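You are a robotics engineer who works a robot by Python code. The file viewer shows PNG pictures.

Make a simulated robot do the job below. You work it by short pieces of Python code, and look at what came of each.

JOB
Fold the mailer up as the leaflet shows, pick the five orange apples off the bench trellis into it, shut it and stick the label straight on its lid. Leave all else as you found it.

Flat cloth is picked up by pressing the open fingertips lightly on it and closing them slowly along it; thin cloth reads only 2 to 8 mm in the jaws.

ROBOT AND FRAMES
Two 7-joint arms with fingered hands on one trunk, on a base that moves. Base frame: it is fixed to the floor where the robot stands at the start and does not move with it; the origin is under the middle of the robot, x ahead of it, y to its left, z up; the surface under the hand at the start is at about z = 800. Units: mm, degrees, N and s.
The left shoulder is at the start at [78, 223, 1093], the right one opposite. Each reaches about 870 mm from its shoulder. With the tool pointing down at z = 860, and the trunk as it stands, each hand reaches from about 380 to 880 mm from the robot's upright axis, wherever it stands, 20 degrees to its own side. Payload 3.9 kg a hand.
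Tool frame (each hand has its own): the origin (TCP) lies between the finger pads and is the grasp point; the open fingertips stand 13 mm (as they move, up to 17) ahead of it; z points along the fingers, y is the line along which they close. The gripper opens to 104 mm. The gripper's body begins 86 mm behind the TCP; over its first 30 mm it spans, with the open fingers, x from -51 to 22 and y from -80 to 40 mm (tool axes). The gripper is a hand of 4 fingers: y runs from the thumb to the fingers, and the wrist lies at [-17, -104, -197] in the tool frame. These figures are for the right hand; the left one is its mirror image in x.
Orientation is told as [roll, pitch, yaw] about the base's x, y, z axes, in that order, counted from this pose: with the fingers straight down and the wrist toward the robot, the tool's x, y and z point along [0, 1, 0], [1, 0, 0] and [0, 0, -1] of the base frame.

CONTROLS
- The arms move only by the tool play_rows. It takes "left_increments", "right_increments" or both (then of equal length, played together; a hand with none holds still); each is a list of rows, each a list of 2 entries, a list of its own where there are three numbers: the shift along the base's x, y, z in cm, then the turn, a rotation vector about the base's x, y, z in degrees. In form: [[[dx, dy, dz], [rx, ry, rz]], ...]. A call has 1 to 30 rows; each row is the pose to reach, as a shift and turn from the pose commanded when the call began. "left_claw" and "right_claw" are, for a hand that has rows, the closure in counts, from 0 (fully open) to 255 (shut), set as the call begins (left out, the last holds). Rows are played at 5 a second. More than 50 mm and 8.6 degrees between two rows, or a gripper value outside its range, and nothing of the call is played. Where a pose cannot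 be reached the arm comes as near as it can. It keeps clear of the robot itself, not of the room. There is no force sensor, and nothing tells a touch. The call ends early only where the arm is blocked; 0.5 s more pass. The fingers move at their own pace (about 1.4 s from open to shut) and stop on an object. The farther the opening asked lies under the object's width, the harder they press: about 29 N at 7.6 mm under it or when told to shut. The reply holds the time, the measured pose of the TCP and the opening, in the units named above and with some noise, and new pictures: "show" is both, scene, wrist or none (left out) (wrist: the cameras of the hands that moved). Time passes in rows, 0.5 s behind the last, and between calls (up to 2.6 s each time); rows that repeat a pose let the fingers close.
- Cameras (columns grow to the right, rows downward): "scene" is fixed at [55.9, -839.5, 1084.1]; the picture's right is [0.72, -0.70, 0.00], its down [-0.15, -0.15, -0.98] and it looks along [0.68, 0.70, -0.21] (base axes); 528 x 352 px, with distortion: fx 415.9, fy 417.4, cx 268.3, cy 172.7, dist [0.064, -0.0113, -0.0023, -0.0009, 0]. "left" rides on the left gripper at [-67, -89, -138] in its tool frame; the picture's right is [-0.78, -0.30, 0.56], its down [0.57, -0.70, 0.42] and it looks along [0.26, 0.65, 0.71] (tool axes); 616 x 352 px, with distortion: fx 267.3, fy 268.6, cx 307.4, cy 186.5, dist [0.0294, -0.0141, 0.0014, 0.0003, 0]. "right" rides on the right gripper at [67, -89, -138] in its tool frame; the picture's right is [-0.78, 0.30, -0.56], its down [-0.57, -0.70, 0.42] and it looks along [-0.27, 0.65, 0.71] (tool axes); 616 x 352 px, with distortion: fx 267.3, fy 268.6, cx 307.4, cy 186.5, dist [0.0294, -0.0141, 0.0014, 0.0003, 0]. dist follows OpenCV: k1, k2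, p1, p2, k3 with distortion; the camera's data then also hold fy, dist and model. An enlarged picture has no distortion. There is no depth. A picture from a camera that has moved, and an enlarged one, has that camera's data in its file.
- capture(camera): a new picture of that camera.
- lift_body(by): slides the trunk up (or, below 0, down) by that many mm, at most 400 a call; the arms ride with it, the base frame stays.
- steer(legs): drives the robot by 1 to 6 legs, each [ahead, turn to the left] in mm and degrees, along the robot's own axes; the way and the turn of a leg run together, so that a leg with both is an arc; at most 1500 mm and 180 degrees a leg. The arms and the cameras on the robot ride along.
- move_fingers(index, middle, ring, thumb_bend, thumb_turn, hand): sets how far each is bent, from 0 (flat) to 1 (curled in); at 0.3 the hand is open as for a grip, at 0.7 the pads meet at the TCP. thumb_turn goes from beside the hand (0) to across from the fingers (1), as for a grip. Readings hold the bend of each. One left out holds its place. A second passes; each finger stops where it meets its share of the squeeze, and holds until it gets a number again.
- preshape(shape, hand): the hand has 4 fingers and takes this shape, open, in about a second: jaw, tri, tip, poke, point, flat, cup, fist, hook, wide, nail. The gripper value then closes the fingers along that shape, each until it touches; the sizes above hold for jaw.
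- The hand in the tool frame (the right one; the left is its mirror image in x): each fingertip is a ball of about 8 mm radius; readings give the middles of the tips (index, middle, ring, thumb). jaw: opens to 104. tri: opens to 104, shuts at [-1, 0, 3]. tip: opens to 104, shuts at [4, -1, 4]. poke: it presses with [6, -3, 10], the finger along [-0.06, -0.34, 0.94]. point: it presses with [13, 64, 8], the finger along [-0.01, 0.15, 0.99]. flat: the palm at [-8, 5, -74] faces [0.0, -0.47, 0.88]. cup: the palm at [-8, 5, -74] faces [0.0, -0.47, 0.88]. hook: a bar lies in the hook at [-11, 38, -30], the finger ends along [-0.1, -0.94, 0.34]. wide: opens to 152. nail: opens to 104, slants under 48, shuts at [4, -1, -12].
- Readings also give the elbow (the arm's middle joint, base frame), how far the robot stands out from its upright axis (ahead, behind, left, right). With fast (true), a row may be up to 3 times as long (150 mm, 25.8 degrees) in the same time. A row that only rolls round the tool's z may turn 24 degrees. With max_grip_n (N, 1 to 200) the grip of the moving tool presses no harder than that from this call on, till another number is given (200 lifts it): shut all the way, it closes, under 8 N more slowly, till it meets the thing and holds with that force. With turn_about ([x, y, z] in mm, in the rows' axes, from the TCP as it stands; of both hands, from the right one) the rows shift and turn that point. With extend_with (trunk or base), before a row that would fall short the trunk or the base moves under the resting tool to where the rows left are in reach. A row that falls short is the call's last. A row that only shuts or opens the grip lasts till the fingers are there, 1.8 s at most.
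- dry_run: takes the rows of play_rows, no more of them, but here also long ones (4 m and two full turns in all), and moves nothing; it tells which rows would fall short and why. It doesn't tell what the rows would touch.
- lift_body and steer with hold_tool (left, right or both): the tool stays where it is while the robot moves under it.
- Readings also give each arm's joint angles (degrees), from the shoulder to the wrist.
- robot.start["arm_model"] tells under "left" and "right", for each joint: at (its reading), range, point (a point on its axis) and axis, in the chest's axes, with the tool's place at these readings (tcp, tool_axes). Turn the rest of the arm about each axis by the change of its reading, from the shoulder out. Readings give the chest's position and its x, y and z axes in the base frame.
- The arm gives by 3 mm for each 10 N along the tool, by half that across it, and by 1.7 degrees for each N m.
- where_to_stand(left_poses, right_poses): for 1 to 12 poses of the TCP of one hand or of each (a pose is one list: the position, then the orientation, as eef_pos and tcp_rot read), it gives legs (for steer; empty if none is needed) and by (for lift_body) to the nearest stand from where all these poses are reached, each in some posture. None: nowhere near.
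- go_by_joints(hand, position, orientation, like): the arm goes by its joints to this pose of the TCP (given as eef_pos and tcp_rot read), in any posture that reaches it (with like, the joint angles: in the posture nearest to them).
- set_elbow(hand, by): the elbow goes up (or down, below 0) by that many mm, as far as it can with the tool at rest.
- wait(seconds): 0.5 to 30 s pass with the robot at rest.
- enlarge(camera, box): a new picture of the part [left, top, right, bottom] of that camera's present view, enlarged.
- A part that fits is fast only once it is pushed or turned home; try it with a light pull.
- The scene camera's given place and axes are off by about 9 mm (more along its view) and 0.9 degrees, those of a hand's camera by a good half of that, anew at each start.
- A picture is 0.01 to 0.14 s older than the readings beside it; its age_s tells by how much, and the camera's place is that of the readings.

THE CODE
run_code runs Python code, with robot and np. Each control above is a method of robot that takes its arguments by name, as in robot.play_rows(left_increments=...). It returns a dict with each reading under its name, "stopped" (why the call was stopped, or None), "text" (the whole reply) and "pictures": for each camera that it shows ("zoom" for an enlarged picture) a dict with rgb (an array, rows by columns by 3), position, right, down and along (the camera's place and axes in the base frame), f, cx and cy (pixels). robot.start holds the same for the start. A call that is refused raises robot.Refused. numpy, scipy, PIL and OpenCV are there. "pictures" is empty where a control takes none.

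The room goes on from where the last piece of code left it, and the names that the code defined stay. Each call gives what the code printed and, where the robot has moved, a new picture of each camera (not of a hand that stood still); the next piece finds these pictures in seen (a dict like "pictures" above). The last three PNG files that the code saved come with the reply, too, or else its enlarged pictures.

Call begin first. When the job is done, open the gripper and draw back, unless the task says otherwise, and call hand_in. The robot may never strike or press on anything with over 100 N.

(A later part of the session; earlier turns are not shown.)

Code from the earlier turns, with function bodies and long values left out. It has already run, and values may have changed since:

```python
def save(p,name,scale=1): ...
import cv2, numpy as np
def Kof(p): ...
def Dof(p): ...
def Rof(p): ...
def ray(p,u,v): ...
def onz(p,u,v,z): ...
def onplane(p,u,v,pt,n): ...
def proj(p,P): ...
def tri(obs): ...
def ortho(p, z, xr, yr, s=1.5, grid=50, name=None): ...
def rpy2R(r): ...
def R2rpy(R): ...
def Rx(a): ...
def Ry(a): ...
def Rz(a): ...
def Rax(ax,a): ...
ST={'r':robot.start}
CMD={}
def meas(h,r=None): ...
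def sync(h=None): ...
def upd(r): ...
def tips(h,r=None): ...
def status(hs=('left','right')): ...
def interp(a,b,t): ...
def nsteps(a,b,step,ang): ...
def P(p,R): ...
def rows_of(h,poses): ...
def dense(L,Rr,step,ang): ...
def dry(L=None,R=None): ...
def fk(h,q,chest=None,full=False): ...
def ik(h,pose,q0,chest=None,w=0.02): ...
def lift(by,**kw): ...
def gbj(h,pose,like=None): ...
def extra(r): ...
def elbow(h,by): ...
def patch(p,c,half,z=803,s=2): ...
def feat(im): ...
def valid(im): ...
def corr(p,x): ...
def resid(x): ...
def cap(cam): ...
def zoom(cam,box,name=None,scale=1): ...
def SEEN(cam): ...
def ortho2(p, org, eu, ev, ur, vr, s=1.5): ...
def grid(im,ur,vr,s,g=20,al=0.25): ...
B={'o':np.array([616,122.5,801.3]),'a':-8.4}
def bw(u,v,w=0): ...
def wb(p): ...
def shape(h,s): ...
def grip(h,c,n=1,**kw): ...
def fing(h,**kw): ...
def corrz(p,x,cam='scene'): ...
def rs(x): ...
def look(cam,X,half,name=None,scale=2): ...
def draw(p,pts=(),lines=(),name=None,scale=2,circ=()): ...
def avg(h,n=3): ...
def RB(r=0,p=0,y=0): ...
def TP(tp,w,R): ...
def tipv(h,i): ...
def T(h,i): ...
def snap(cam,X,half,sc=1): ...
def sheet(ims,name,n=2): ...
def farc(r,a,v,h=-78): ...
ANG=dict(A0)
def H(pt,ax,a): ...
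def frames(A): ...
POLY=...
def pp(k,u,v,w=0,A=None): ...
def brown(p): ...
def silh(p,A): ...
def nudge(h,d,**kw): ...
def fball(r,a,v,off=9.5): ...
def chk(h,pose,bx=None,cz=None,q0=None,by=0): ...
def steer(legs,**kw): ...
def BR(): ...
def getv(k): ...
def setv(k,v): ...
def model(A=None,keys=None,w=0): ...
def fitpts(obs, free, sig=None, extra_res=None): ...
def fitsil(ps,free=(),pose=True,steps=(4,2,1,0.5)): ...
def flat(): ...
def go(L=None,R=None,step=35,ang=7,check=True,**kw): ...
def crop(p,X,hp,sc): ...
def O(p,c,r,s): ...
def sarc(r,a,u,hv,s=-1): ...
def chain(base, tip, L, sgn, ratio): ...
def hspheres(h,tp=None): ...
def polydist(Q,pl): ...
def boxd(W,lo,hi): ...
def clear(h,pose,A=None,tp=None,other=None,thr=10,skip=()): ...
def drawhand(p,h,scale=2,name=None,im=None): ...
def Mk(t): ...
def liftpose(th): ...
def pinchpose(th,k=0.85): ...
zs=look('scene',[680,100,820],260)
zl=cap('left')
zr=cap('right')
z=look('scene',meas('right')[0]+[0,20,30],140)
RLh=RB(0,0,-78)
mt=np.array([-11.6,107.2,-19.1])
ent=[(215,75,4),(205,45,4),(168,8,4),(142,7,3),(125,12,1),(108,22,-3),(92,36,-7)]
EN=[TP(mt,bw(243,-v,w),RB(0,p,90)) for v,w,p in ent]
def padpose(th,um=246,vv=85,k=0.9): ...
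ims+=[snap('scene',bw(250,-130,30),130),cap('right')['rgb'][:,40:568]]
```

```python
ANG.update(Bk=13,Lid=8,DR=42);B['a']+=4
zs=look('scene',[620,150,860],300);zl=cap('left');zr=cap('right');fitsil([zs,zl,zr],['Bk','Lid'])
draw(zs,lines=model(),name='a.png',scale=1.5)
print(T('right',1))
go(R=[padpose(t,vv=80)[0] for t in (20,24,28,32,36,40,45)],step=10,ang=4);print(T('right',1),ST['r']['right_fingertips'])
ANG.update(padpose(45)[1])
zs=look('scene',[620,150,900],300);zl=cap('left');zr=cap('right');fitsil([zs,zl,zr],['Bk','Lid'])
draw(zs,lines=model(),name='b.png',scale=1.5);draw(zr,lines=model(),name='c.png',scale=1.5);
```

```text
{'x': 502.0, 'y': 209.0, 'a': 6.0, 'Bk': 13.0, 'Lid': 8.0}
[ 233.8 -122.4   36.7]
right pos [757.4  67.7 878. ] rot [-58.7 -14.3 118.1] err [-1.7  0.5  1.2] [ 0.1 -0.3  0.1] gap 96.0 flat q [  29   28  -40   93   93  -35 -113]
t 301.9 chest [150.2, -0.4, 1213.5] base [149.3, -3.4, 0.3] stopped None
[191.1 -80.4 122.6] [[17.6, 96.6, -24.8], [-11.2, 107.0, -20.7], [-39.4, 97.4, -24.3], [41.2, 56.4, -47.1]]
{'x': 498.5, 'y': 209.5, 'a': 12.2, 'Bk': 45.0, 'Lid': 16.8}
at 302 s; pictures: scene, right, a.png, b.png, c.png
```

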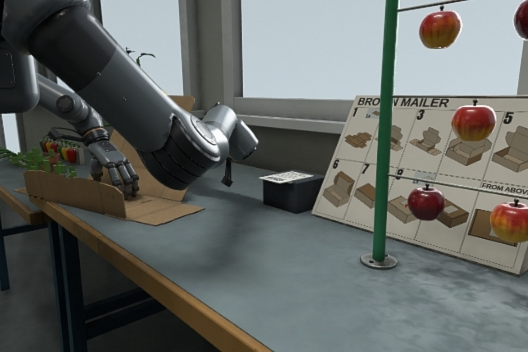

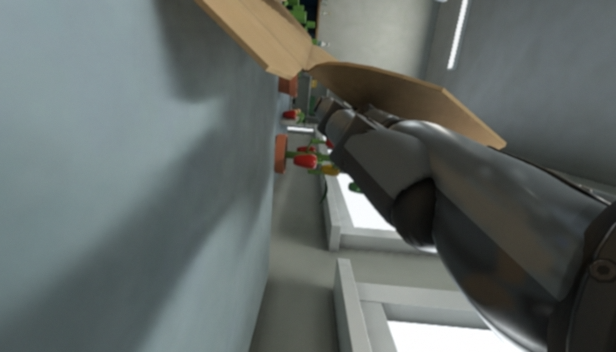

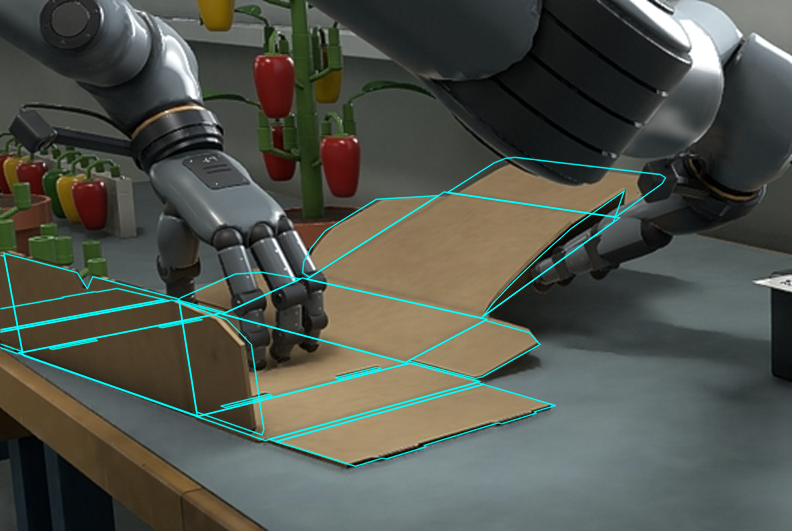

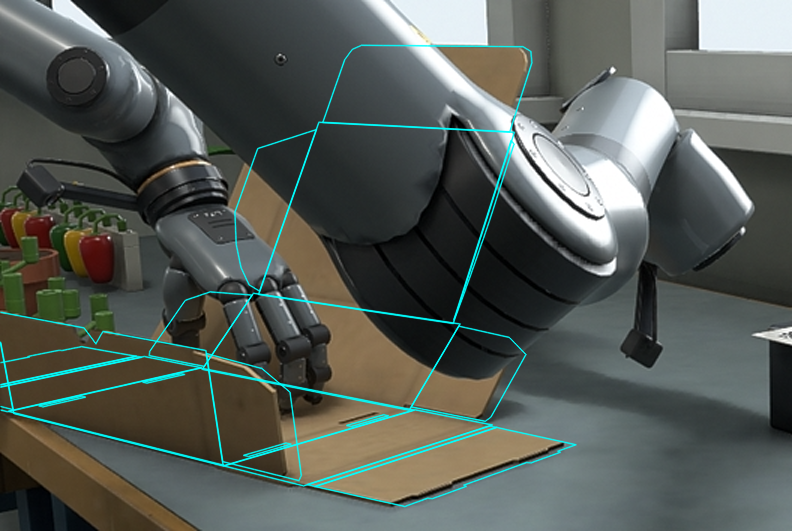

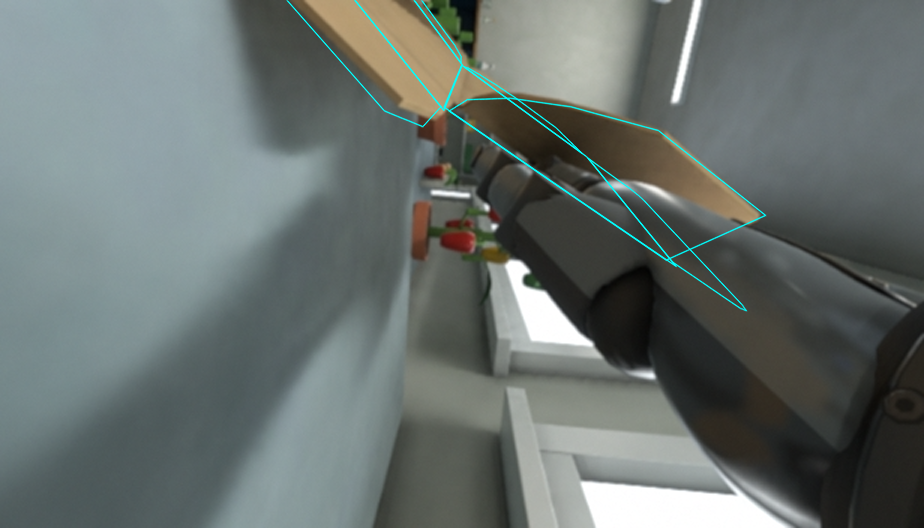

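```python
def padpose(th,um=240,vv=75,k=0.85,pit=None):
    pit=np.interp(th,[45,60,70],[-28,-36,-40]) if pit is None else pit
    A=dict(ANG);m=Mk(th)+4*np.cos(np.radians(th));A['Bk']=th;A['Lid']=(um-159)/(um-81)*m
    X=bw(*pp('Lid',um,-vv,-3-15-40*max(0,np.tan(np.radians(39+pit))),A))
    return TP(mt,X,BR()@Ry(-k*(th+A['Lid']))@rpy2R([0,pit,90])),A
print(wb(CMD['left'][0]),T('right',1))
for th in [48,55,62,70,78,85]:
    ps,A=padpose(th);print(th,wb(ps[0]+ps[1]@mt),chk('right',ps),clear('right',ps,A,other=CMD['left'],thr=20,skip=('DR','Lid')),clear('left',meas('left'),A,skip=('floor','table')))
```

```text
[11.2 -9.6  9. ] [ 184.7 -101.6  122.6]
48 [189.  -75.  119.6] q [  36.   19.  -36.   77.  103.  -48. -127.] e 0 0 elbow [ 421. -279. 1004.] wrist [720. -97. 954.] {} {}
55 [170.3 -75.  133.1] q [  33.   18.  -33.   79.  106.  -51. -136.] e 0 0 elbow [ 413. -280.  997.] wrist [ 714. -101.  955.] {} {}
62 [150.2 -75.  143.7] q [  31.   18.  -31.   81.  108.  -54. -143.] e 0 0 elbow [ 404. -281.  990.] wrist [ 707. -104.  956.] {} {}
70 [127.  -75.  152.2] q [  29.   18.  -29.   84.  109.  -56. -151.] e 0 0 elbow [ 394. -284.  984.] wrist [ 698. -107.  959.] {} {}
78 [104.4 -75.  157.2] q [  25.   20.  -29.   92.  109.  -55. -156.] e 0 0 elbow [ 375. -296.  975.] wrist [ 675. -112.  964.] {} {'Lid:wrist': -3, 'Tk:wrist': 0, 'DL:wrist': 1}
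85 [ 84.2 -75.  158.8] q [  21.   21.  -28.   97.  109.  -54. -161.] e 0 0 elbow [ 357. -304.  968.] wrist [ 655. -116.  965.] {} {'Lid:wring': -1, 'Lid:wrist': -31, 'Tk:wrist': -26, 'DL:wrist': -23}
at 302 s; pictures: none, as the robot has not moved
```

```python
go(R=[padpose(t)[0] for t in (48,55,62,70,76)],step=10,ang=4);print(T('right',1),ST['r']['right_fingertips'])
ANG.update(padpose(76)[1])
zs=look('scene',[580,150,920],320);zl=cap('left');zr=cap('right');fitsil([zs,zl,zr],['Bk','Lid'])
draw(zs,lines=model(),name='b.png',scale=1.5);draw(zl,lines=model(),name='a.png',scale=1.5);draw(zr,lines=model(),name='c.png',scale=1.5);
```

```text
right pos [712.5 107.9 933.3] rot [-82.5  -6.1 141.9] err [-2.7 -0.2  1.1] [-0.1 -0.1  0.1] gap 0.0 flat q [  26   21  -30   91  110  -54 -154]
t 305.0 chest [150.0, -0.2, 1213.2] base [149.3, -3.4, 0.3] stopped None
[108.8 -75.3 156.1] [[16.3, 92.1, -21.3], [-10.9, 105.7, -18.1], [-39.4, 97.4, -24.3], [41.2, 56.4, -47.1]]
{'x': 499.0, 'y': 210.0, 'a': 12.2, 'Bk': 79.0, 'Lid': 9.4}
at 305 s; pictures: scene, right, b.png, a.png, c.png
```

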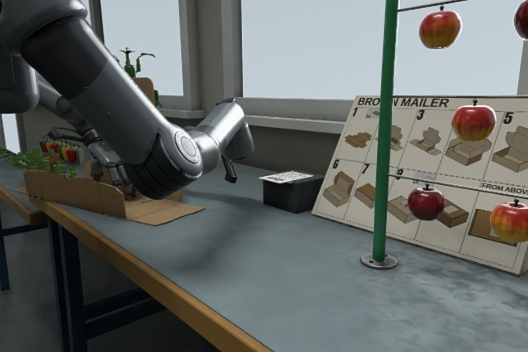

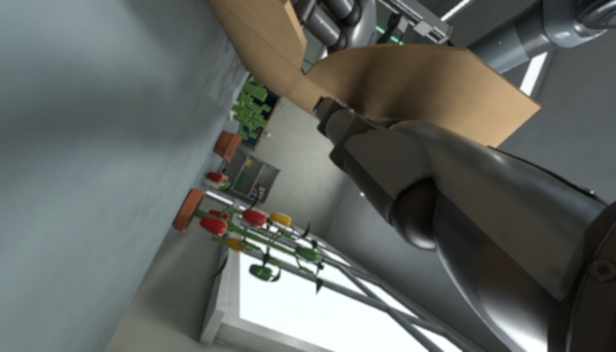

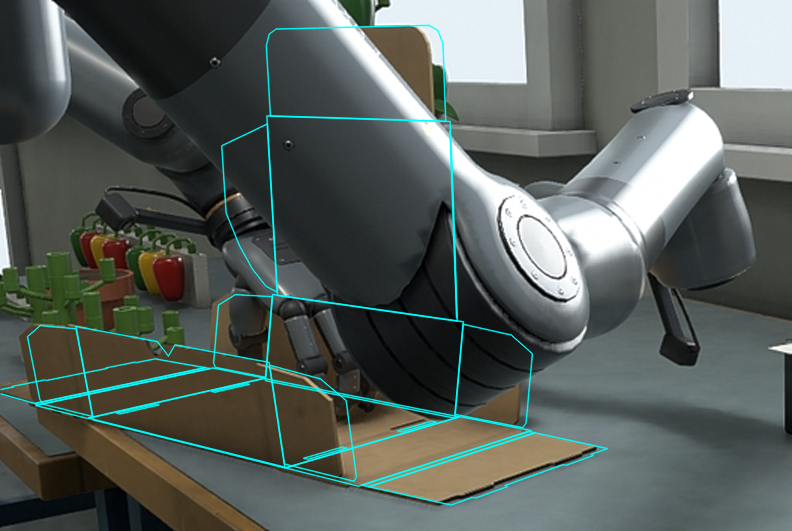

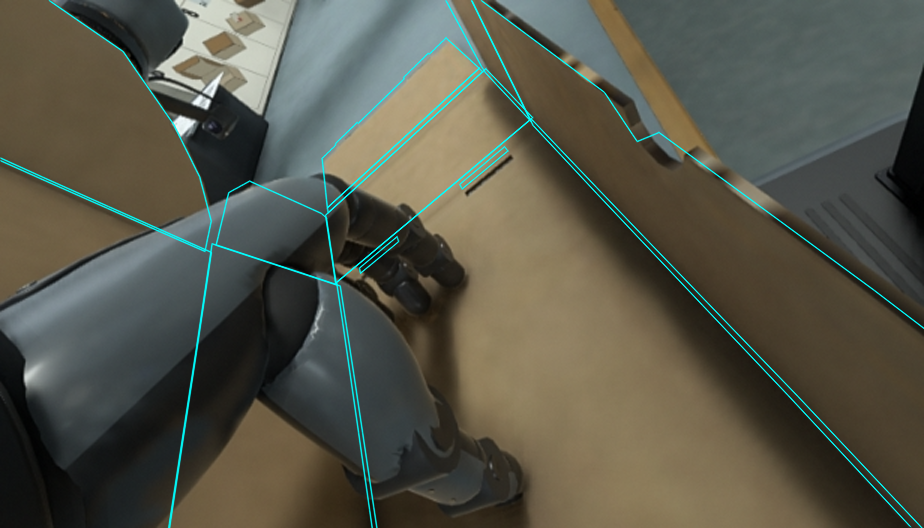

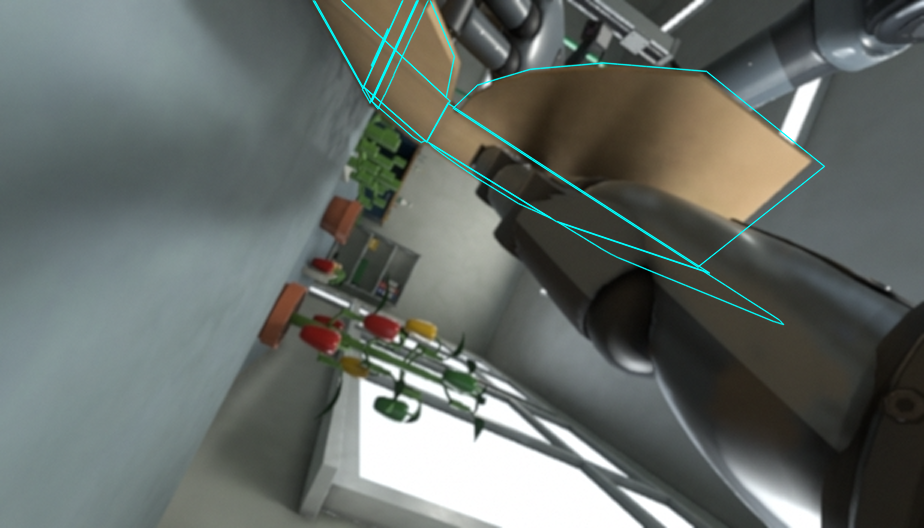

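```python
go(R=[padpose(t)[0] for t in (70,62,55,48)],step=14,ang=6,quiet=True)
p0=padpose(48)[0]
p1=TP(mt,bw(235,-100,105),BR()@Ry(-30)@rpy2R([0,-20,85]))
p2=TP(mt,bw(200,-230,130),RB(0,-10,75))
ANG.update(Bk=40,Lid=-2)
for ps in (p0,p1,p2): print(chk('right',ps),clear('right',ps,thr=20))
```

```text
q [  36.   19.  -36.   77.  103.  -48. -127.] e 0 0 elbow [ 422. -279. 1005.] wrist [720. -97. 954.] {'Lid:index': 13, 'Lid:indextip': 4, 'Lid:middle': 18, 'Lid:middletip': 17, 'Lid:thumbtip': 12, 'DR:palm': -1, 'DR:index': -9, 'DR:indextip': 16, 'DR:middle': -9, 'DR:ring': -10, 'DR:thumb': 9, 'DR:thumbtip': -6}
q [ 43.  23. -42.  75.  95. -47. -92.] e 0 0 elbow [ 446. -288. 1031.] wrist [ 744. -105.  979.] {'Lid:index': 1, 'Lid:indextip': -2, 'Lid:middle': 1, 'Lid:middletip': -2, 'Lid:ring': 5, 'Lid:ringtip': 2, 'Tk:ringtip': 19, 'DR:index': -5, 'DR:indextip': -4, 'DR:middle': -1, 'DR:middletip': -2, 'DR:ring': 1, 'DR:ringtip': 2, 'DR:thumbtip': 13}
q [ 42.  44. -41.  92.  95. -65. -51.] e 0 0 elbow [ 429. -385. 1078.] wrist [ 736. -212. 1069.] {}
at 307 s; pictures: scene, right
```

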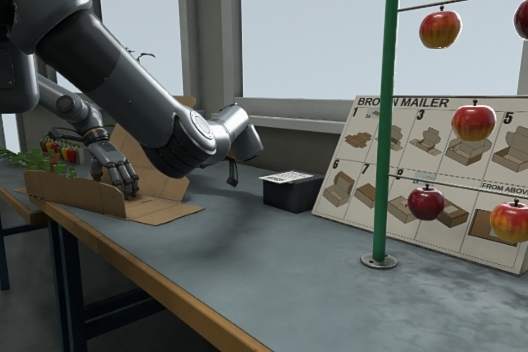

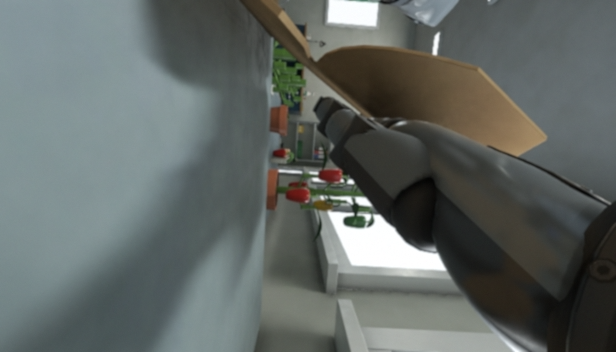

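```python
pa=TP(mt,bw(200,-110,112),BR()@Ry(-45)@rpy2R([0,-22,85]))
pb=TP(mt,bw(185,-215,150),BR()@Ry(-25)@rpy2R([0,-12,75]))
pc=TP(mt,bw(120,-240,170),RB(0,-10,70))
for ps in (pa,pb,pc): print(chk('right',ps),clear('right',ps,thr=20))
go(R=[pa,pb,pc],step=15,ang=5)
zs=look('scene',[580,150,920],320);zl=cap('left');zr=cap('right');fitsil([zs,zl,zr],['Bk','Lid','DR','F'])
draw(zs,lines=model(),name='b.png',scale=1.5);draw(zr,lines=model(),name='c.png',scale=1.5);
```

```text
q [  33.   26.  -39.   86.   95.  -41. -107.] e 0 0 elbow [ 407. -315. 1004.] wrist [ 702. -127.  961.] {'Lid:index': 19, 'Lid:indextip': -1, 'Lid:middle': 17, 'Lid:middletip': 4, 'Lid:ringtip': 10, 'DR:index': -10, 'DR:indextip': -8, 'DR:middle': -10, 'DR:middletip': -5, 'DR:ring': -10, 'DR:ringtip': -4, 'DR:thumbtip': 12}
q [ 23.  39. -29. 106.  79. -53. -65.] e 0 0 elbow [ 362. -384. 1013.] wrist [ 670. -215. 1044.] {}
q [ 26.  55. -29. 119.  89. -64. -36.] e 0 0 elbow [ 355. -442. 1071.] wrist [ 640. -237. 1109.] {}
right pos [637.9 -99.8 934.8] rot [ -0.2 -10.3  82.3] err [-3.6 -0.8  0.7] [ 0.3 -0.2  0.1] gap 0.0 flat q [ 30  62 -35 120  95 -57 -36]
t 311.7 chest [149.8, -0.4, 1212.8] base [149.3, -3.4, 0.3] stopped None
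{'x': 498.5, 'y': 209.5, 'a': 13.4, 'Bk': 41.5, 'Lid': 1.0, 'DR': 66.8, 'F': 86.0}
at 312 s; pictures: scene, right, b.png, c.png
```

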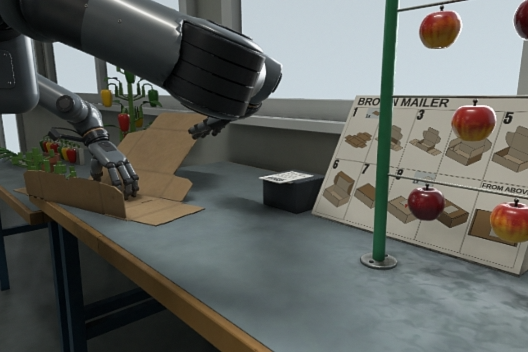

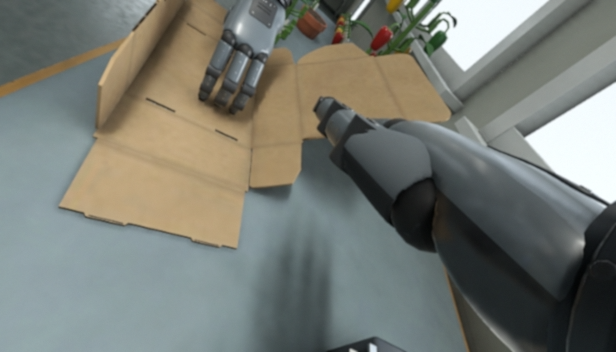

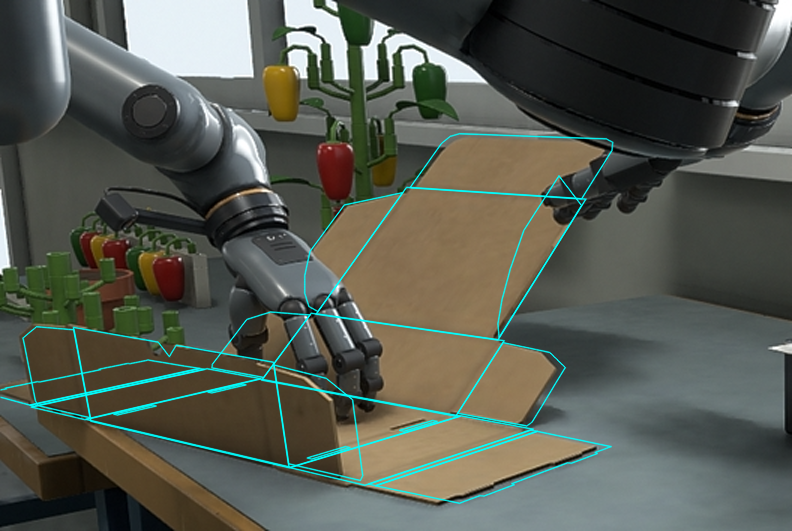

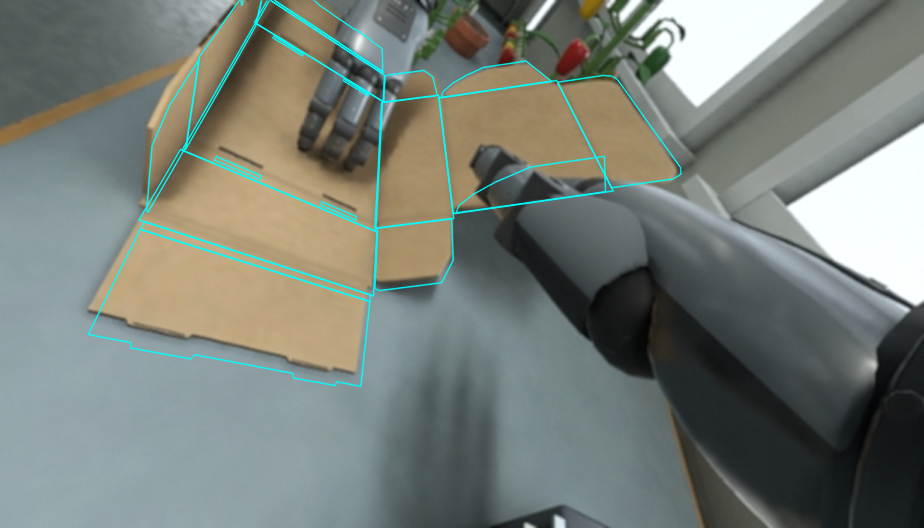

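```python
def robotmask(p):
    Hh,W=p['rgb'].shape[:2];m=np.zeros((Hh,W),np.uint8)
    for h in ('left','right'):
        C,r,nm=hspheres(h);ps=meas(h);Wd=C@ps[1].T+ps[0];r=r+3
        own=p.get('cam')==h
        if own:
            keep=[n not in ('cam','wrist','wring') for n in nm];Wd=Wd[keep];r=r[keep]+2
        else:
            J=fk(h,ST['r'][h+'_joint angles'],None,True)[2]
            ex=np.concatenate([np.linspace(J[1],J[3],8),np.linspace(J[3],J[5],10)])
            Wd=np.r_[Wd,ex];r=np.r_[r,np.full(8,72.),np.linspace(75,50,10)]
        for X,rr in zip(Wd,r):
            d=(X-p['position'])@np.array(p['along'])
            if d<20: continue
            uv=proj(p,X)[0]
            if uv[0]>-3000: cv2.circle(m,(int(uv[0]),int(uv[1])),int(rr*p['f']*np.linalg.norm(X-p['position'])/d/d)+1,1,-1)
    return m>0
_brown=brown
def brown(p):
    sc=_brown(p);m=robotmask(p);sc[m&(sc<0.5)]=0;return sc
ANG['DR']=40
fitsil([zs,zl,zr],['Bk','Lid','DR','F'])
draw(zs,lines=model(),name='b.png',scale=1.5);draw(zr,lines=model(),name='c.png',scale=1.5);
```

```text
{'x': 498.5, 'y': 209.5, 'a': 13.4, 'Bk': 42.2, 'Lid': 0.2, 'DR': 42.2, 'F': 86.0}
at 312 s; pictures: b.png, c.png
```

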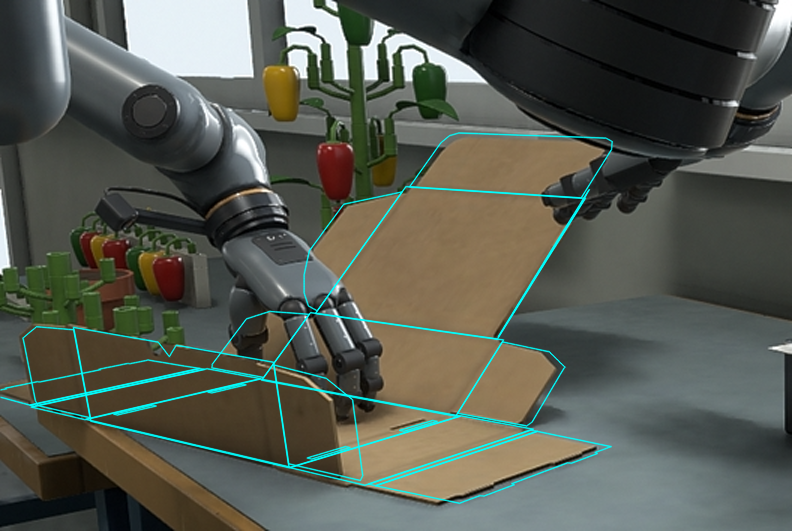

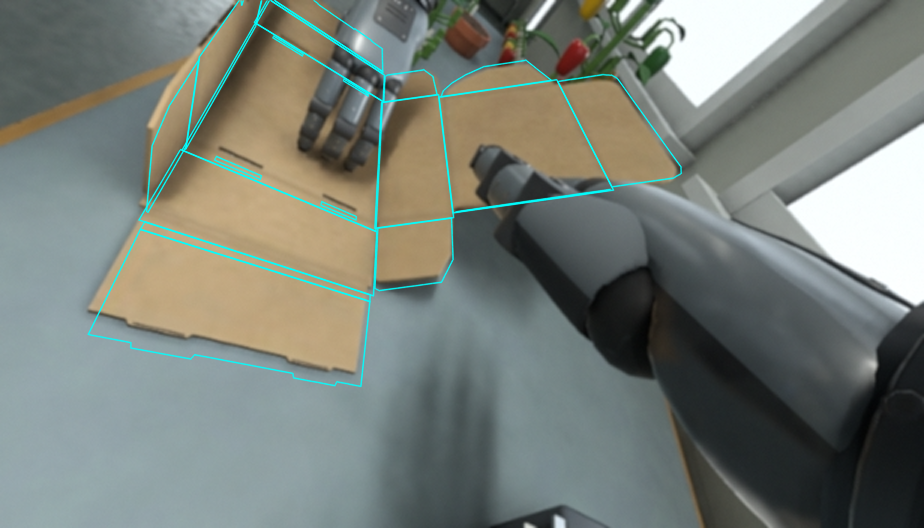

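```python
obs=[(zr,'IR',-76,-287,89,308,1.5),(zr,'IR',76,-287,354,371,1.5),(zr,'floor',-43,-119.5,241,157,1.5),(zr,'floor',43,-119.5,339,203,1.5),(zr,'EBR',142,-200,440,276,1.5),(zr,'Tk',388,-105,680,172,1.5),(zr,'DL',290,183,526,61,1.5),
(zs,'IR',-76,-287,436,502,1.5),(zs,'IR',76,-287,597,447,1.5),(zs,'EBR',142,-200,557,366,1.5),(zs,'Tk',388,-105,612,142,1.5),(zs,'EFR',-142,-200,334,399,1.5)]
fitpts(obs,['x','y','a','Bk','Lid','F'])
fitsil([zs,zr],['Bk','Lid'])
draw(zs,lines=model(),name='b.png',scale=1.5);draw(zl,lines=model(),name='c.png',scale=1.5);
```

```text
{'x': 498.4, 'y': 221.3, 'a': 11.8, 'Bk': 40.7, 'Lid': 2.1, 'F': 85.0} res [-0.7  1.1  0.6  0.9  0.3  1.2  0.1 -0.1 -1.7 -1.3 -1.4 -0.5  4.1  2.3  1.5 -0.4 -0.6 -0.9 -1.5  0.9 -2.7 -0.3 -0.2 -0.8]
{'x': 498.4, 'y': 222.3, 'a': 11.7, 'Bk': 40.7, 'Lid': 2.1}
at 312 s; pictures: b.png, c.png
```

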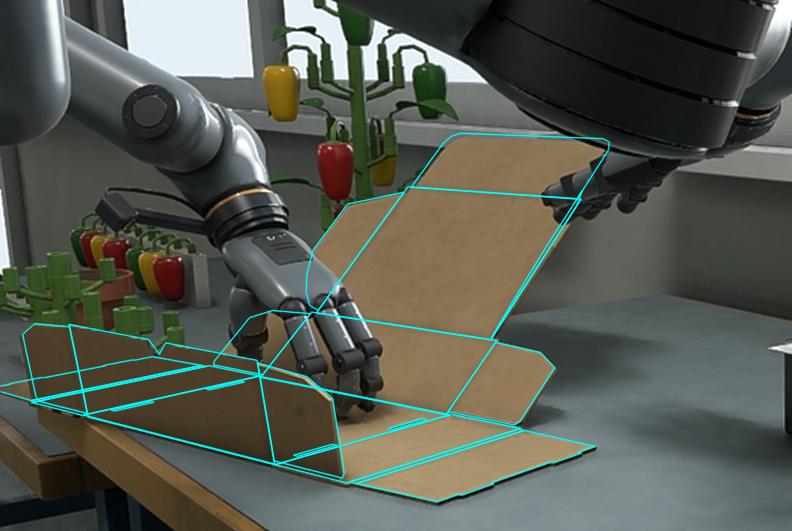

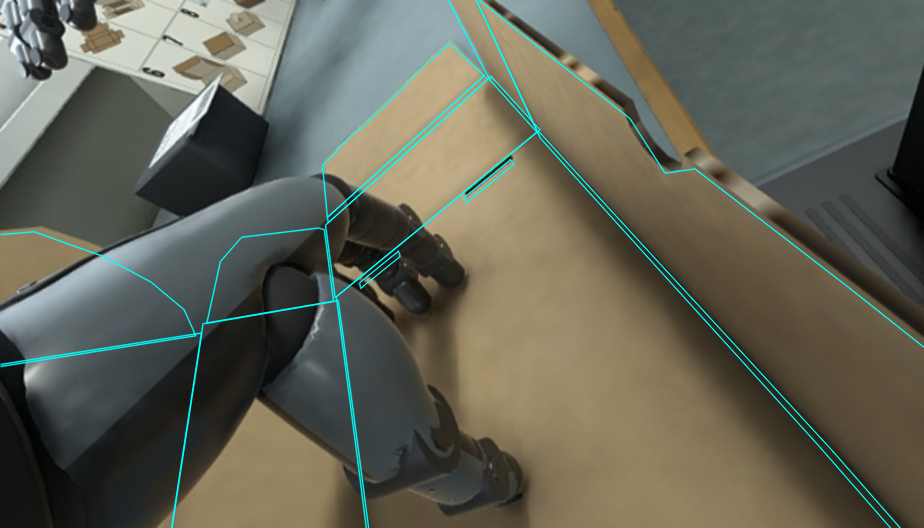

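```python
def clipcam(p,L):
    c=(np.array(L)[:-1]-p['position'])@Rof(p).T;Hh,W=p['rgb'].shape[:2];f=p['f']
    x0,x1,y0,y1=(-20-p['cx'])/f,(W+20-p['cx'])/f,(-20-p['cy'])/f,(Hh+20-p['cy'])/f
    for n,d in [((0,0,1),-8),((1,0,-x0),0),((-1,0,x1),0),((0,1,-y0),0),((0,-1,y1),0)]:
        if len(c)==0: break
        s=c@np.array(n,float)+d
        if (s>=0).all(): continue
        o=[]
        for i in range(len(c)):
            j=(i+1)%len(c)
            if s[i]>=0:o.append(c[i])
            if (s[i]>=0)!=(s[j]>=0): o.append(c[i]+(c[j]-c[i])*s[i]/(s[i]-s[j]))
        c=np.array(o)
    return c@Rof(p)+p['position'] if len(c)>2 else None
def silh(p,A):
    Hh,W=p['rgb'].shape[:2];m=np.zeros((Hh*2,W*2),np.uint8)
    for w in (0,-3):
      for L in model(A,w=w)[:len(POLY)]:
        L=clipcam(p,L)
        if L is None: continue
        if np.any(Dof(p)):
            N=np.roll(L,-1,0);L=np.stack([L,L+(N-L)/3,L+(N-L)*2/3],1).reshape(-1,3)
        uv=proj(p,L);uv=uv[uv[:,0]>-5000]
        if len(uv)>2: cv2.fillPoly(m,[np.round((uv*2+0.5)*16).astype(np.int32)],255,cv2.LINE_8,4)
    return cv2.resize(m,(W,Hh),interpolation=cv2.INTER_AREA).astype(np.float32)/255
fitsil([zs,zl,zr],['Bk','Lid'])
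TFR=np.array(ST['r']['right_fingertips']);TFL=TFR*[-1,1,1];ml=TFL[1]
def pushpose(th,vv=35,sl=12):
    A=dict(ANG);A['Bk']=th;A['Lid']=6 if th>=90 else np.interp(th,[41,70,90],[2,14,6])
    b=max(th,90);A2=dict(A);A2['Bk']=b
    X=pp('Bk',81+78,vv,-3-8.5,A2)
    if th<90: X[0]=np.interp(th,[41,55,70,90],[222,165,125,X[0]])
    return TP(mt,bw(*X),BR()@Ry(180-b)@rpy2R([0,-39+sl,90])),A
B0=dict(o=B['o'].copy(),a=B['a'])
B['o'][:2]=[540,160];B['a']=0
HL=TP(ml,bw(-12,85,5),RB(0,-8,-90));print(chk('left',HL))
for th in [41,55,70,90,110,125,137]:
    ps,A=pushpose(th);print(th,wb(ps[0]+ps[1]@mt),chk('right',ps),clear('right',ps,A,other=(HL,TFL)),'\n     L',clear('left',HL,A,tp=TFL,skip=('floor','table')))
B['o'][:]=B0['o'];B['a']=B0['a']
```

```text
{'x': 497.9, 'y': 221.8, 'a': 11.8, 'Bk': 40.7, 'Lid': 2.1}
q [   7.   85.  -39.  103.  131.  -56. -100.] e 0 0 elbow [ 260.  508. 1174.] wrist [533. 478. 954.]
41 [222.   35.   76.5] q [ 58.  -3.   2.  20.  90. -96. -16.] e 35 5 elbow [ 483. -162. 1078.] wrist [780. -91. 901.] {'Lid:indextip': 3, 'Lid:thumb': -7, 'Lid:thumbtip': -8, 'DR:thumb': 5, 'printer:wrist': -16, 'label:wrist': 2} 
     L {'EFL:thumbtip': 8}
55 [165.   35.   76.5] q [ 55.  -5.  -0.  21.  92. -98. -18.] e 5 1 elbow [ 474. -156. 1066.] wrist [761. -77. 877.] {'Lid:indextip': 1, 'Lid:thumb': -3, 'Lid:thumbtip': -4, 'DR:thumb': 3, 'printer:wrist': -16, 'label:wrist': 2} 
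     L {'EFL:thumbtip': 8}
70 [125.   35.   76.5] q [ 41.   8. -33.  50. 121. -86.  -9.] e 0 0 elbow [ 439. -222. 1012.] wrist [727. -74. 873.] {'Bk:middletip': 7, 'Lid:index': 10, 'Lid:indextip': -1, 'Lid:middle': 9, 'Lid:middletip': 6, 'Lid:thumb': -3, 'Lid:thumbtip': 3, 'EBR:wring': 7, 'DR:thumb': -2, 'printer:wrist': -9, 'label:wrist': 2} 
     L {'EFL:thumbtip': 8}
90 [91.  35.  76.5] q [ 35.  14. -39.  64. 124. -80.  -6.] e 0 0 elbow [ 417. -255.  994.] wrist [693. -74. 873.] {'Bk:palm': 9, 'Bk:middle': 2, 'Bk:middletip': -1, 'Bk:ring': 9, 'Bk:ringtip': 0, 'Bk:thumb': 8, 'Lid:index': 9, 'Lid:indextip': -2, 'Lid:middle': 2, 'Lid:middletip': -1, 'Lid:thumb': -5, 'Lid:thumbtip': 6, 'EBR:palm': 7, 'EBR:wring': -2, 'DR:thumb': -4, 'label:wrist': 7} 
     L {'EFL:thumbtip': 8}
110 [63.7 35.  75.2] q [ 32.  21. -44.  79. 118. -71. -17.] e 0 0 elbow [ 401. -288.  990.] wrist [664. -74. 893.] {'Bk:palm': 9, 'Bk:middle': 2, 'Bk:middletip': -1, 'Bk:ring': 9, 'Bk:ringtip': 0, 'Bk:thumb': 8, 'Lid:index': 9, 'Lid:indextip': -2, 'Lid:middle': 2, 'Lid:middletip': -1, 'Lid:thumb': -5, 'Lid:thumbtip': 6, 'EBR:palm': 7, 'EBR:wring': -2, 'DR:thumb': -4} 
     L {'EFL:thumbtip': 8}
125 [44.5 35.  68.1] q [ 29.  24. -47.  88. 112. -64. -25.] e 0 0 elbow [ 388. -308.  987.] wrist [638. -74. 901.] {'Bk:palm': 9, 'Bk:middle': 2, 'Bk:middletip': -1, 'Bk:ring': 9, 'Bk:ringtip': 0, 'Bk:thumb': 8, 'Lid:index': 9, 'Lid:indextip': -2, 'Lid:middle': 2, 'Lid:middletip': -1, 'Lid:thumb': -5, 'Lid:thumbtip': 6, 'EBR:palm': 7, 'EBR:wring': -2, 'DR:thumb': -4} 
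     L {'EFL:thumbtip': 8}
137 [30.8 35.  59. ] q [ 27.  27. -50.  93. 105. -58. -32.] e 0 0 elbow [ 378. -320.  985.] wrist [617. -74. 902.] {'Bk:palm': 9, 'Bk:middle': 2, 'Bk:middletip': -1, 'Bk:ring': 9, 'Bk:ringtip': 0, 'Bk:thumb': 8, 'Lid:index': 9, 'Lid:indextip': -2, 'Lid:middle': 2, 'Lid:middletip': -1, 'Lid:thumb': -5, 'Lid:thumbtip': 6, 'EBR:palm': 7, 'EBR:wring': -2, 'DR:thumb': -4} 
     L {'Bk:ring': 6, 'Lid:ring': 9, 'EBL:palm': 6, 'EBL:ring': 4, 'EFL:thumbtip': 8, 'DL:palm': 4, 'DL:ring': 5}
at 312 s; pictures: none, as the robot has not moved
```

```python
def pushpose(th,vv=35,sl=17):
    A=dict(ANG);A['Bk']=th;A['Lid']=6 if th>=90 else np.interp(th,[41,70,90],[2,14,6])
    b=max(th,90);A2=dict(A);A2['Bk']=b
    X=pp('Bk',81+76,vv,-3-8.5,A2)
    if th<90: X[0]=np.interp(th,[41,55,70,90],[222,165,125,X[0]])
    ga=np.interp(th,[41,90,120],[-22,-16,-8]);sl=np.interp(th,[41,90],[4,sl])
    return TP(mt,bw(*X),BR()@Ry(180-b)@Rz(ga)@rpy2R([0,-39+sl,90])),A
for o,a in [((498,222),11.8),((520,200),-8)]:
  B['o'][:2]=o;B['a']=a
  HL=TP(ml,bw(-12,85,5),RB(0,-8,-90));print(o,a,chk('left',HL))
  for th in [41,55,70,90,110,137]:
    ps,A=pushpose(th);print(th,chk('right',ps),clear('right',ps,A,other=(HL,TFL),thr=15,skip=('Bk','Lid')))
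B['o'][:]=B0['o'];B['a']=B0['a']
```

```text
(498, 222) 11.8 q [   1.  101.  -49.  105.  158.  -45. -121.] e 0 0 elbow [ 240.  511. 1249.] wrist [426. 532. 954.]
41 q [ 68. -11. -19.  21.  91. -84.  -0.] e 10 2 elbow [ 480.  -99. 1116.] wrist [771.  48. 981.] {'DR:palm': -15, 'DR:wring': -21, 'DR:wrist': -2}
55 q [ 56.  -1. -41.  45. 109. -82.   7.] e 0 0 elbow [ 473. -154. 1066.] wrist [746.  46. 966.] {'DR:palm': -15, 'DR:wring': 0, 'DR:cam': 6, 'DR:thumb': 7}
70 q [ 52.   3. -45.  54. 112. -82.   9.] e 0 0 elbow [ 465. -178. 1047.] wrist [725.  42. 956.] {'DR:palm': 8, 'DR:thumb': 4}
90 q [ 50.   3. -45.  55. 114. -87.   7.] e 0 0 elbow [ 460. -179. 1040.] wrist [715.  44. 943.] {}
110 q [ 43.  12. -52.  75. 111. -75.  -5.] e 0 0 elbow [ 443. -230. 1016.] wrist [671.  29. 945.] {'DR:thumb': 13}
137 q [ 36.  19. -58.  92.  97. -60. -19.] e 0 0 elbow [ 416. -275.  998.] wrist [610.  15. 943.] {'DR:thumb': 12}
(520, 200) -8 q [  12.   82.  -40.   92.  130.  -68. -109.] e 0 0 elbow [ 274.  504. 1161.] wrist [557. 516. 954.]
41 q [ 46.  19. -46.  72. 110. -59.  23.] e 0 0 elbow [ 458. -266. 1038.] wrist [733. -54. 974.] {'DR:palm': -15, 'DR:wring': -21, 'DR:wrist': -2}
55 q [ 42.  23. -49.  82. 111. -57.  24.] e 0 0 elbow [ 441. -288. 1025.] wrist [694. -49. 966.] {'DR:palm': -15, 'DR:wring': 0, 'DR:cam': 6, 'DR:thumb': 7}
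70 q [ 39.  24. -50.  86. 114. -58.  22.] e 0 0 elbow [ 431. -295. 1018.] wrist [673. -46. 956.] {'DR:palm': 8, 'DR:thumb': 4}
90 q [ 38.  23. -50.  85. 117. -63.  18.] e 0 0 elbow [ 426. -292. 1011.] wrist [664. -41. 943.] {}
110 q [ 33.  27. -53.  97. 105. -53.   7.] e 0 0 elbow [ 402. -314. 1000.] wrist [617. -40. 945.] {'DR:thumb': 13}
137 q [ 23.  27. -57. 108.  77. -46.   0.] e 0 0 elbow [ 357. -323.  974.] wrist [555. -33. 943.] {'DR:thumb': 12}
at 312 s; pictures: none, as the robot has not moved
```

```python
nudge('left',[0,0,30],quiet=True)
go(L=[P(bw(5,60,110),RB(0,0,-80))],quiet=True)
shape('left','flat');upd(robot.wait(seconds=2));TFL=np.array(ST['r']['left_fingertips']);ml=TFL[1];print(TFL)
Rl=RB(0,-2,-85)
p1=TP(ml,bw(15,-20,40),Rl);p2=TP(ml,bw(15,-20,0),Rl)
print(clear('left',p2),chk('left',p2))
go(L=[p1],quiet=True);go(L=[p2],step=6);print(wb(tips('left')),ST['r']['left_fingertips'])
B['o'][:2]=[520,200];B['a']=-8
go(L=[TP(ml,bw(15,-20,0),RB(0,-2,-85))],step=4,ang=2)
zs=look('scene',[580,150,920],320);zl=cap('left');zr=cap('right');fitsil([zs,zl,zr],['Bk'])
draw(zs,lines=model(),name='b.png',scale=1.5);draw(zr,lines=model(),name='c.png',scale=1.5);
```

```text
left flat [[-15.6, 91.8, -20.1], [11.1, 101.2, -14.7], [38.1, 91.3, -18.6], [-46.5, 52.8, -44.7]] [0.04, 0.03, 0.05, 0.36, 0.05] 96.0
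[[-17.   95.1 -24.5]
 [ 11.4 105.2 -19.6]
 [ 39.2  95.4 -22.5]
 [-41.1  55.6 -46.4]]
{'floor:indextip': -4, 'floor:middle': 4, 'floor:middletip': -8, 'floor:ring': 10, 'floor:ringtip': -6, 'table:indextip': -1, 'table:middle': 6, 'table:middletip': -6, 'table:ringtip': -3} q [ 20. 100. -65. 126. 126. -23. -79.] e 0 0 elbow [ 261.  510. 1245.] wrist [459. 413. 971.]
left pos [474.3 302.  782.9] rot [  0.1  -2.8 -72.8] err [-1.2 -0.   4.7] [-0.7 -0.3  0.4] gap 96.0 flat q [ 20 101 -65 126 129 -23 -82]
t 319.9 chest [150.9, 1.4, 1211.9] base [149.3, -3.4, 0.3] stopped None
[[-14.9 -11.7  10.5]
 [ 13.6 -21.8   8.4]
 [ 41.   -9.4  10.3]
 [-42.7  26.4  30.4]] [[-17.0, 95.1, -24.5], [10.4, 107.7, -21.7], [38.8, 98.0, -24.1], [-41.1, 55.6, -46.4]]
left pos [523.9 283.9 783.3] rot [  0.3  -3.4 -93.2] err [-2.3  0.9  5.1] [-1.4 -0.2 -0.2] gap 96.0 flat q [ 30  88 -65 115 124 -44 -88]
t 323.2 chest [150.0, 0.1, 1214.2] base [149.3, -3.4, 0.3] stopped None
{'x': 499.5, 'y': 221.0, 'a': 11.5, 'Bk': 39.9}
at 323 s; pictures: scene, right, left, b.png, c.png
```

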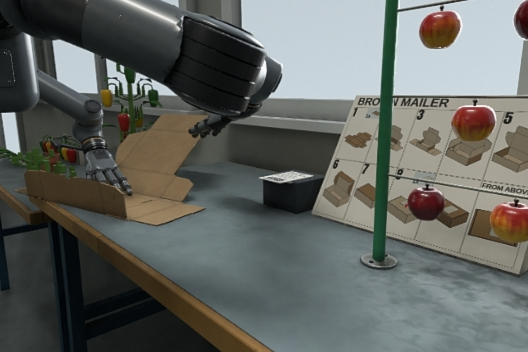

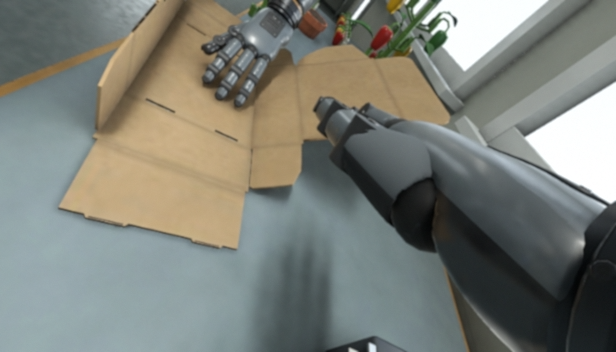

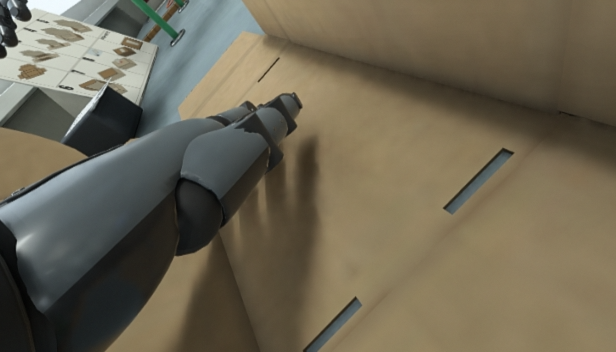

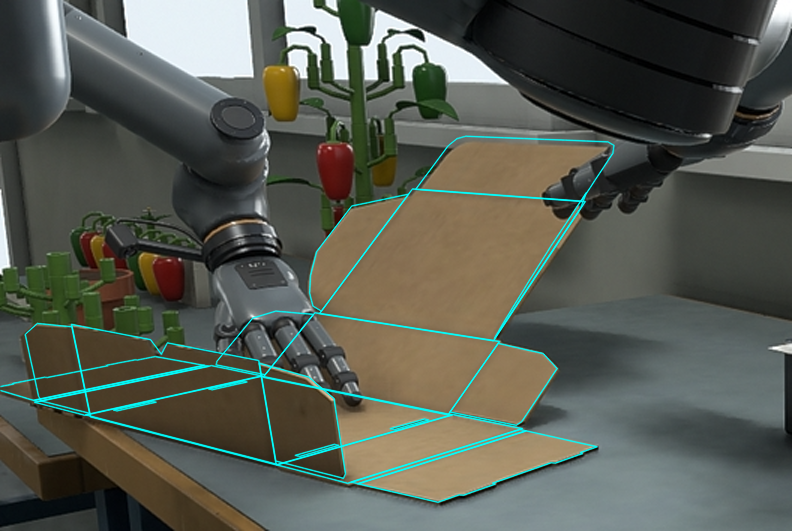

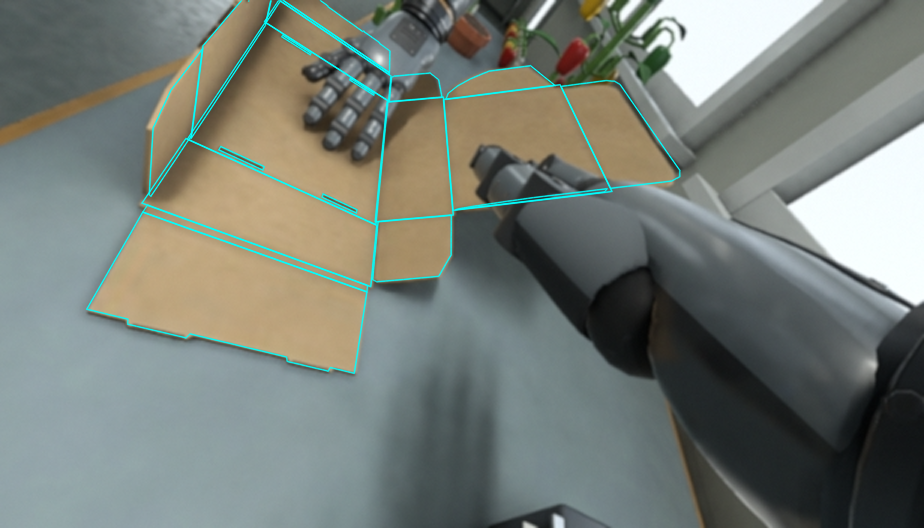

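```python
nudge('left',[0,0,25],quiet=True)
Rl=RB(0,5,-62)
p1=TP(ml,bw(45,92,30),Rl);p2=TP(ml,bw(55,92,12),Rl);p3=TP(ml,bw(100,92,12),Rl)
for p_ in (p1,p2,p3): print(clear('left',p_,thr=12),chk('left',p_))
go(L=[p1,p2],quiet=True,step=15);go(L=[p3],step=5,quiet=True)
B['o'][:2]+=[14,2];B['a']-=4
zs=look('scene',[580,150,920],320);zl=cap('left');zr=cap('right');fitsil([zs,zl,zr],['Bk']);print(T('left',1))
draw(zr,lines=model(),name='c.png',scale=1.5);
```

```text
{} q [ 26. 118. -74. 130. 138. -15. -75.] e 0 0 elbow [ 226.  492. 1327.] wrist [ 406.  473. 1026.]
{'floor:indextip': 9, 'floor:middletip': 4, 'floor:ringtip': 8, 'Bk:ringtip': 7, 'EBL:ringtip': 10, 'table:indextip': 12, 'table:middletip': 6, 'table:ringtip': 11} q [ 24. 114. -73. 127. 134. -14. -72.] e 0 0 elbow [ 235.  498. 1308.] wrist [ 416.  475. 1008.]
{'floor:indextip': 9, 'Bk:indextip': 12, 'Bk:middle': 5, 'Bk:middletip': -8, 'Bk:ring': -5, 'Bk:ringtip': -8, 'EBL:middle': 11, 'EBL:ring': -5, 'EBL:ringtip': -4, 'table:indextip': 12, 'table:middletip': 6, 'table:ringtip': 11} q [ 26. 108. -70. 121. 128. -19. -64.] e 0 0 elbow [ 248.  504. 1287.] wrist [ 460.  484. 1008.]
{'x': 520.5, 'y': 259.5, 'a': 10.5, 'Bk': 4.7}
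[69.5 59.2 14.2]
at 329 s; pictures: scene, left, c.png
```

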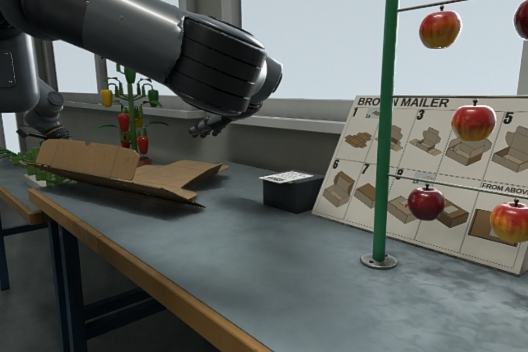

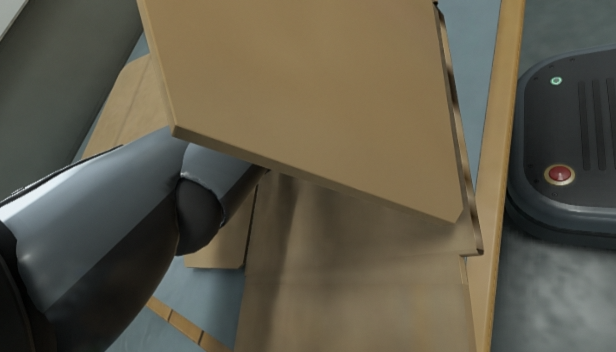

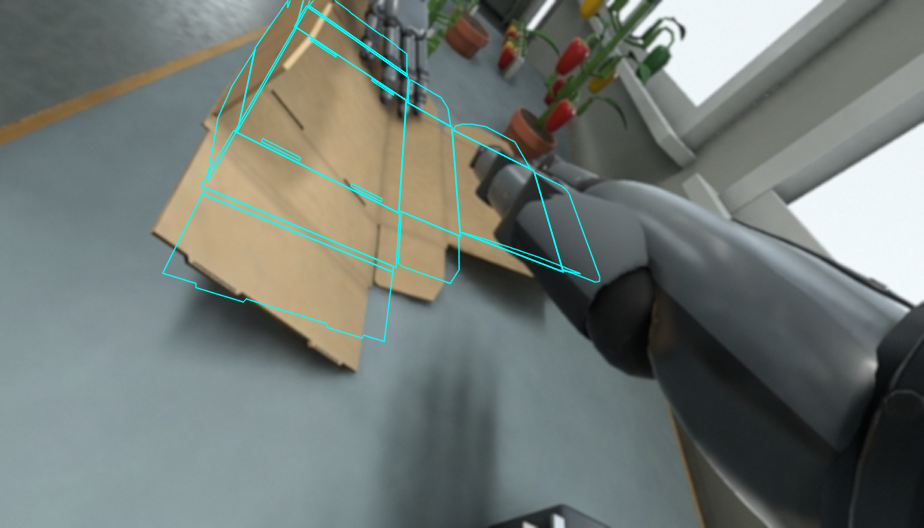

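```python
go(L=[p2],step=4,quiet=True)
B['o'][:2]=[499.5,221];B['a']=11.5;ANG['Bk']=40
zs=look('scene',[580,150,920],320);zl=cap('left');zr=cap('right')
draw(zs,lines=model(),name='b.png',scale=1.5);draw(zr,lines=model(),name='c.png',scale=1.5);
```

```text
at 332 s; pictures: scene, left, b.png, c.png
```

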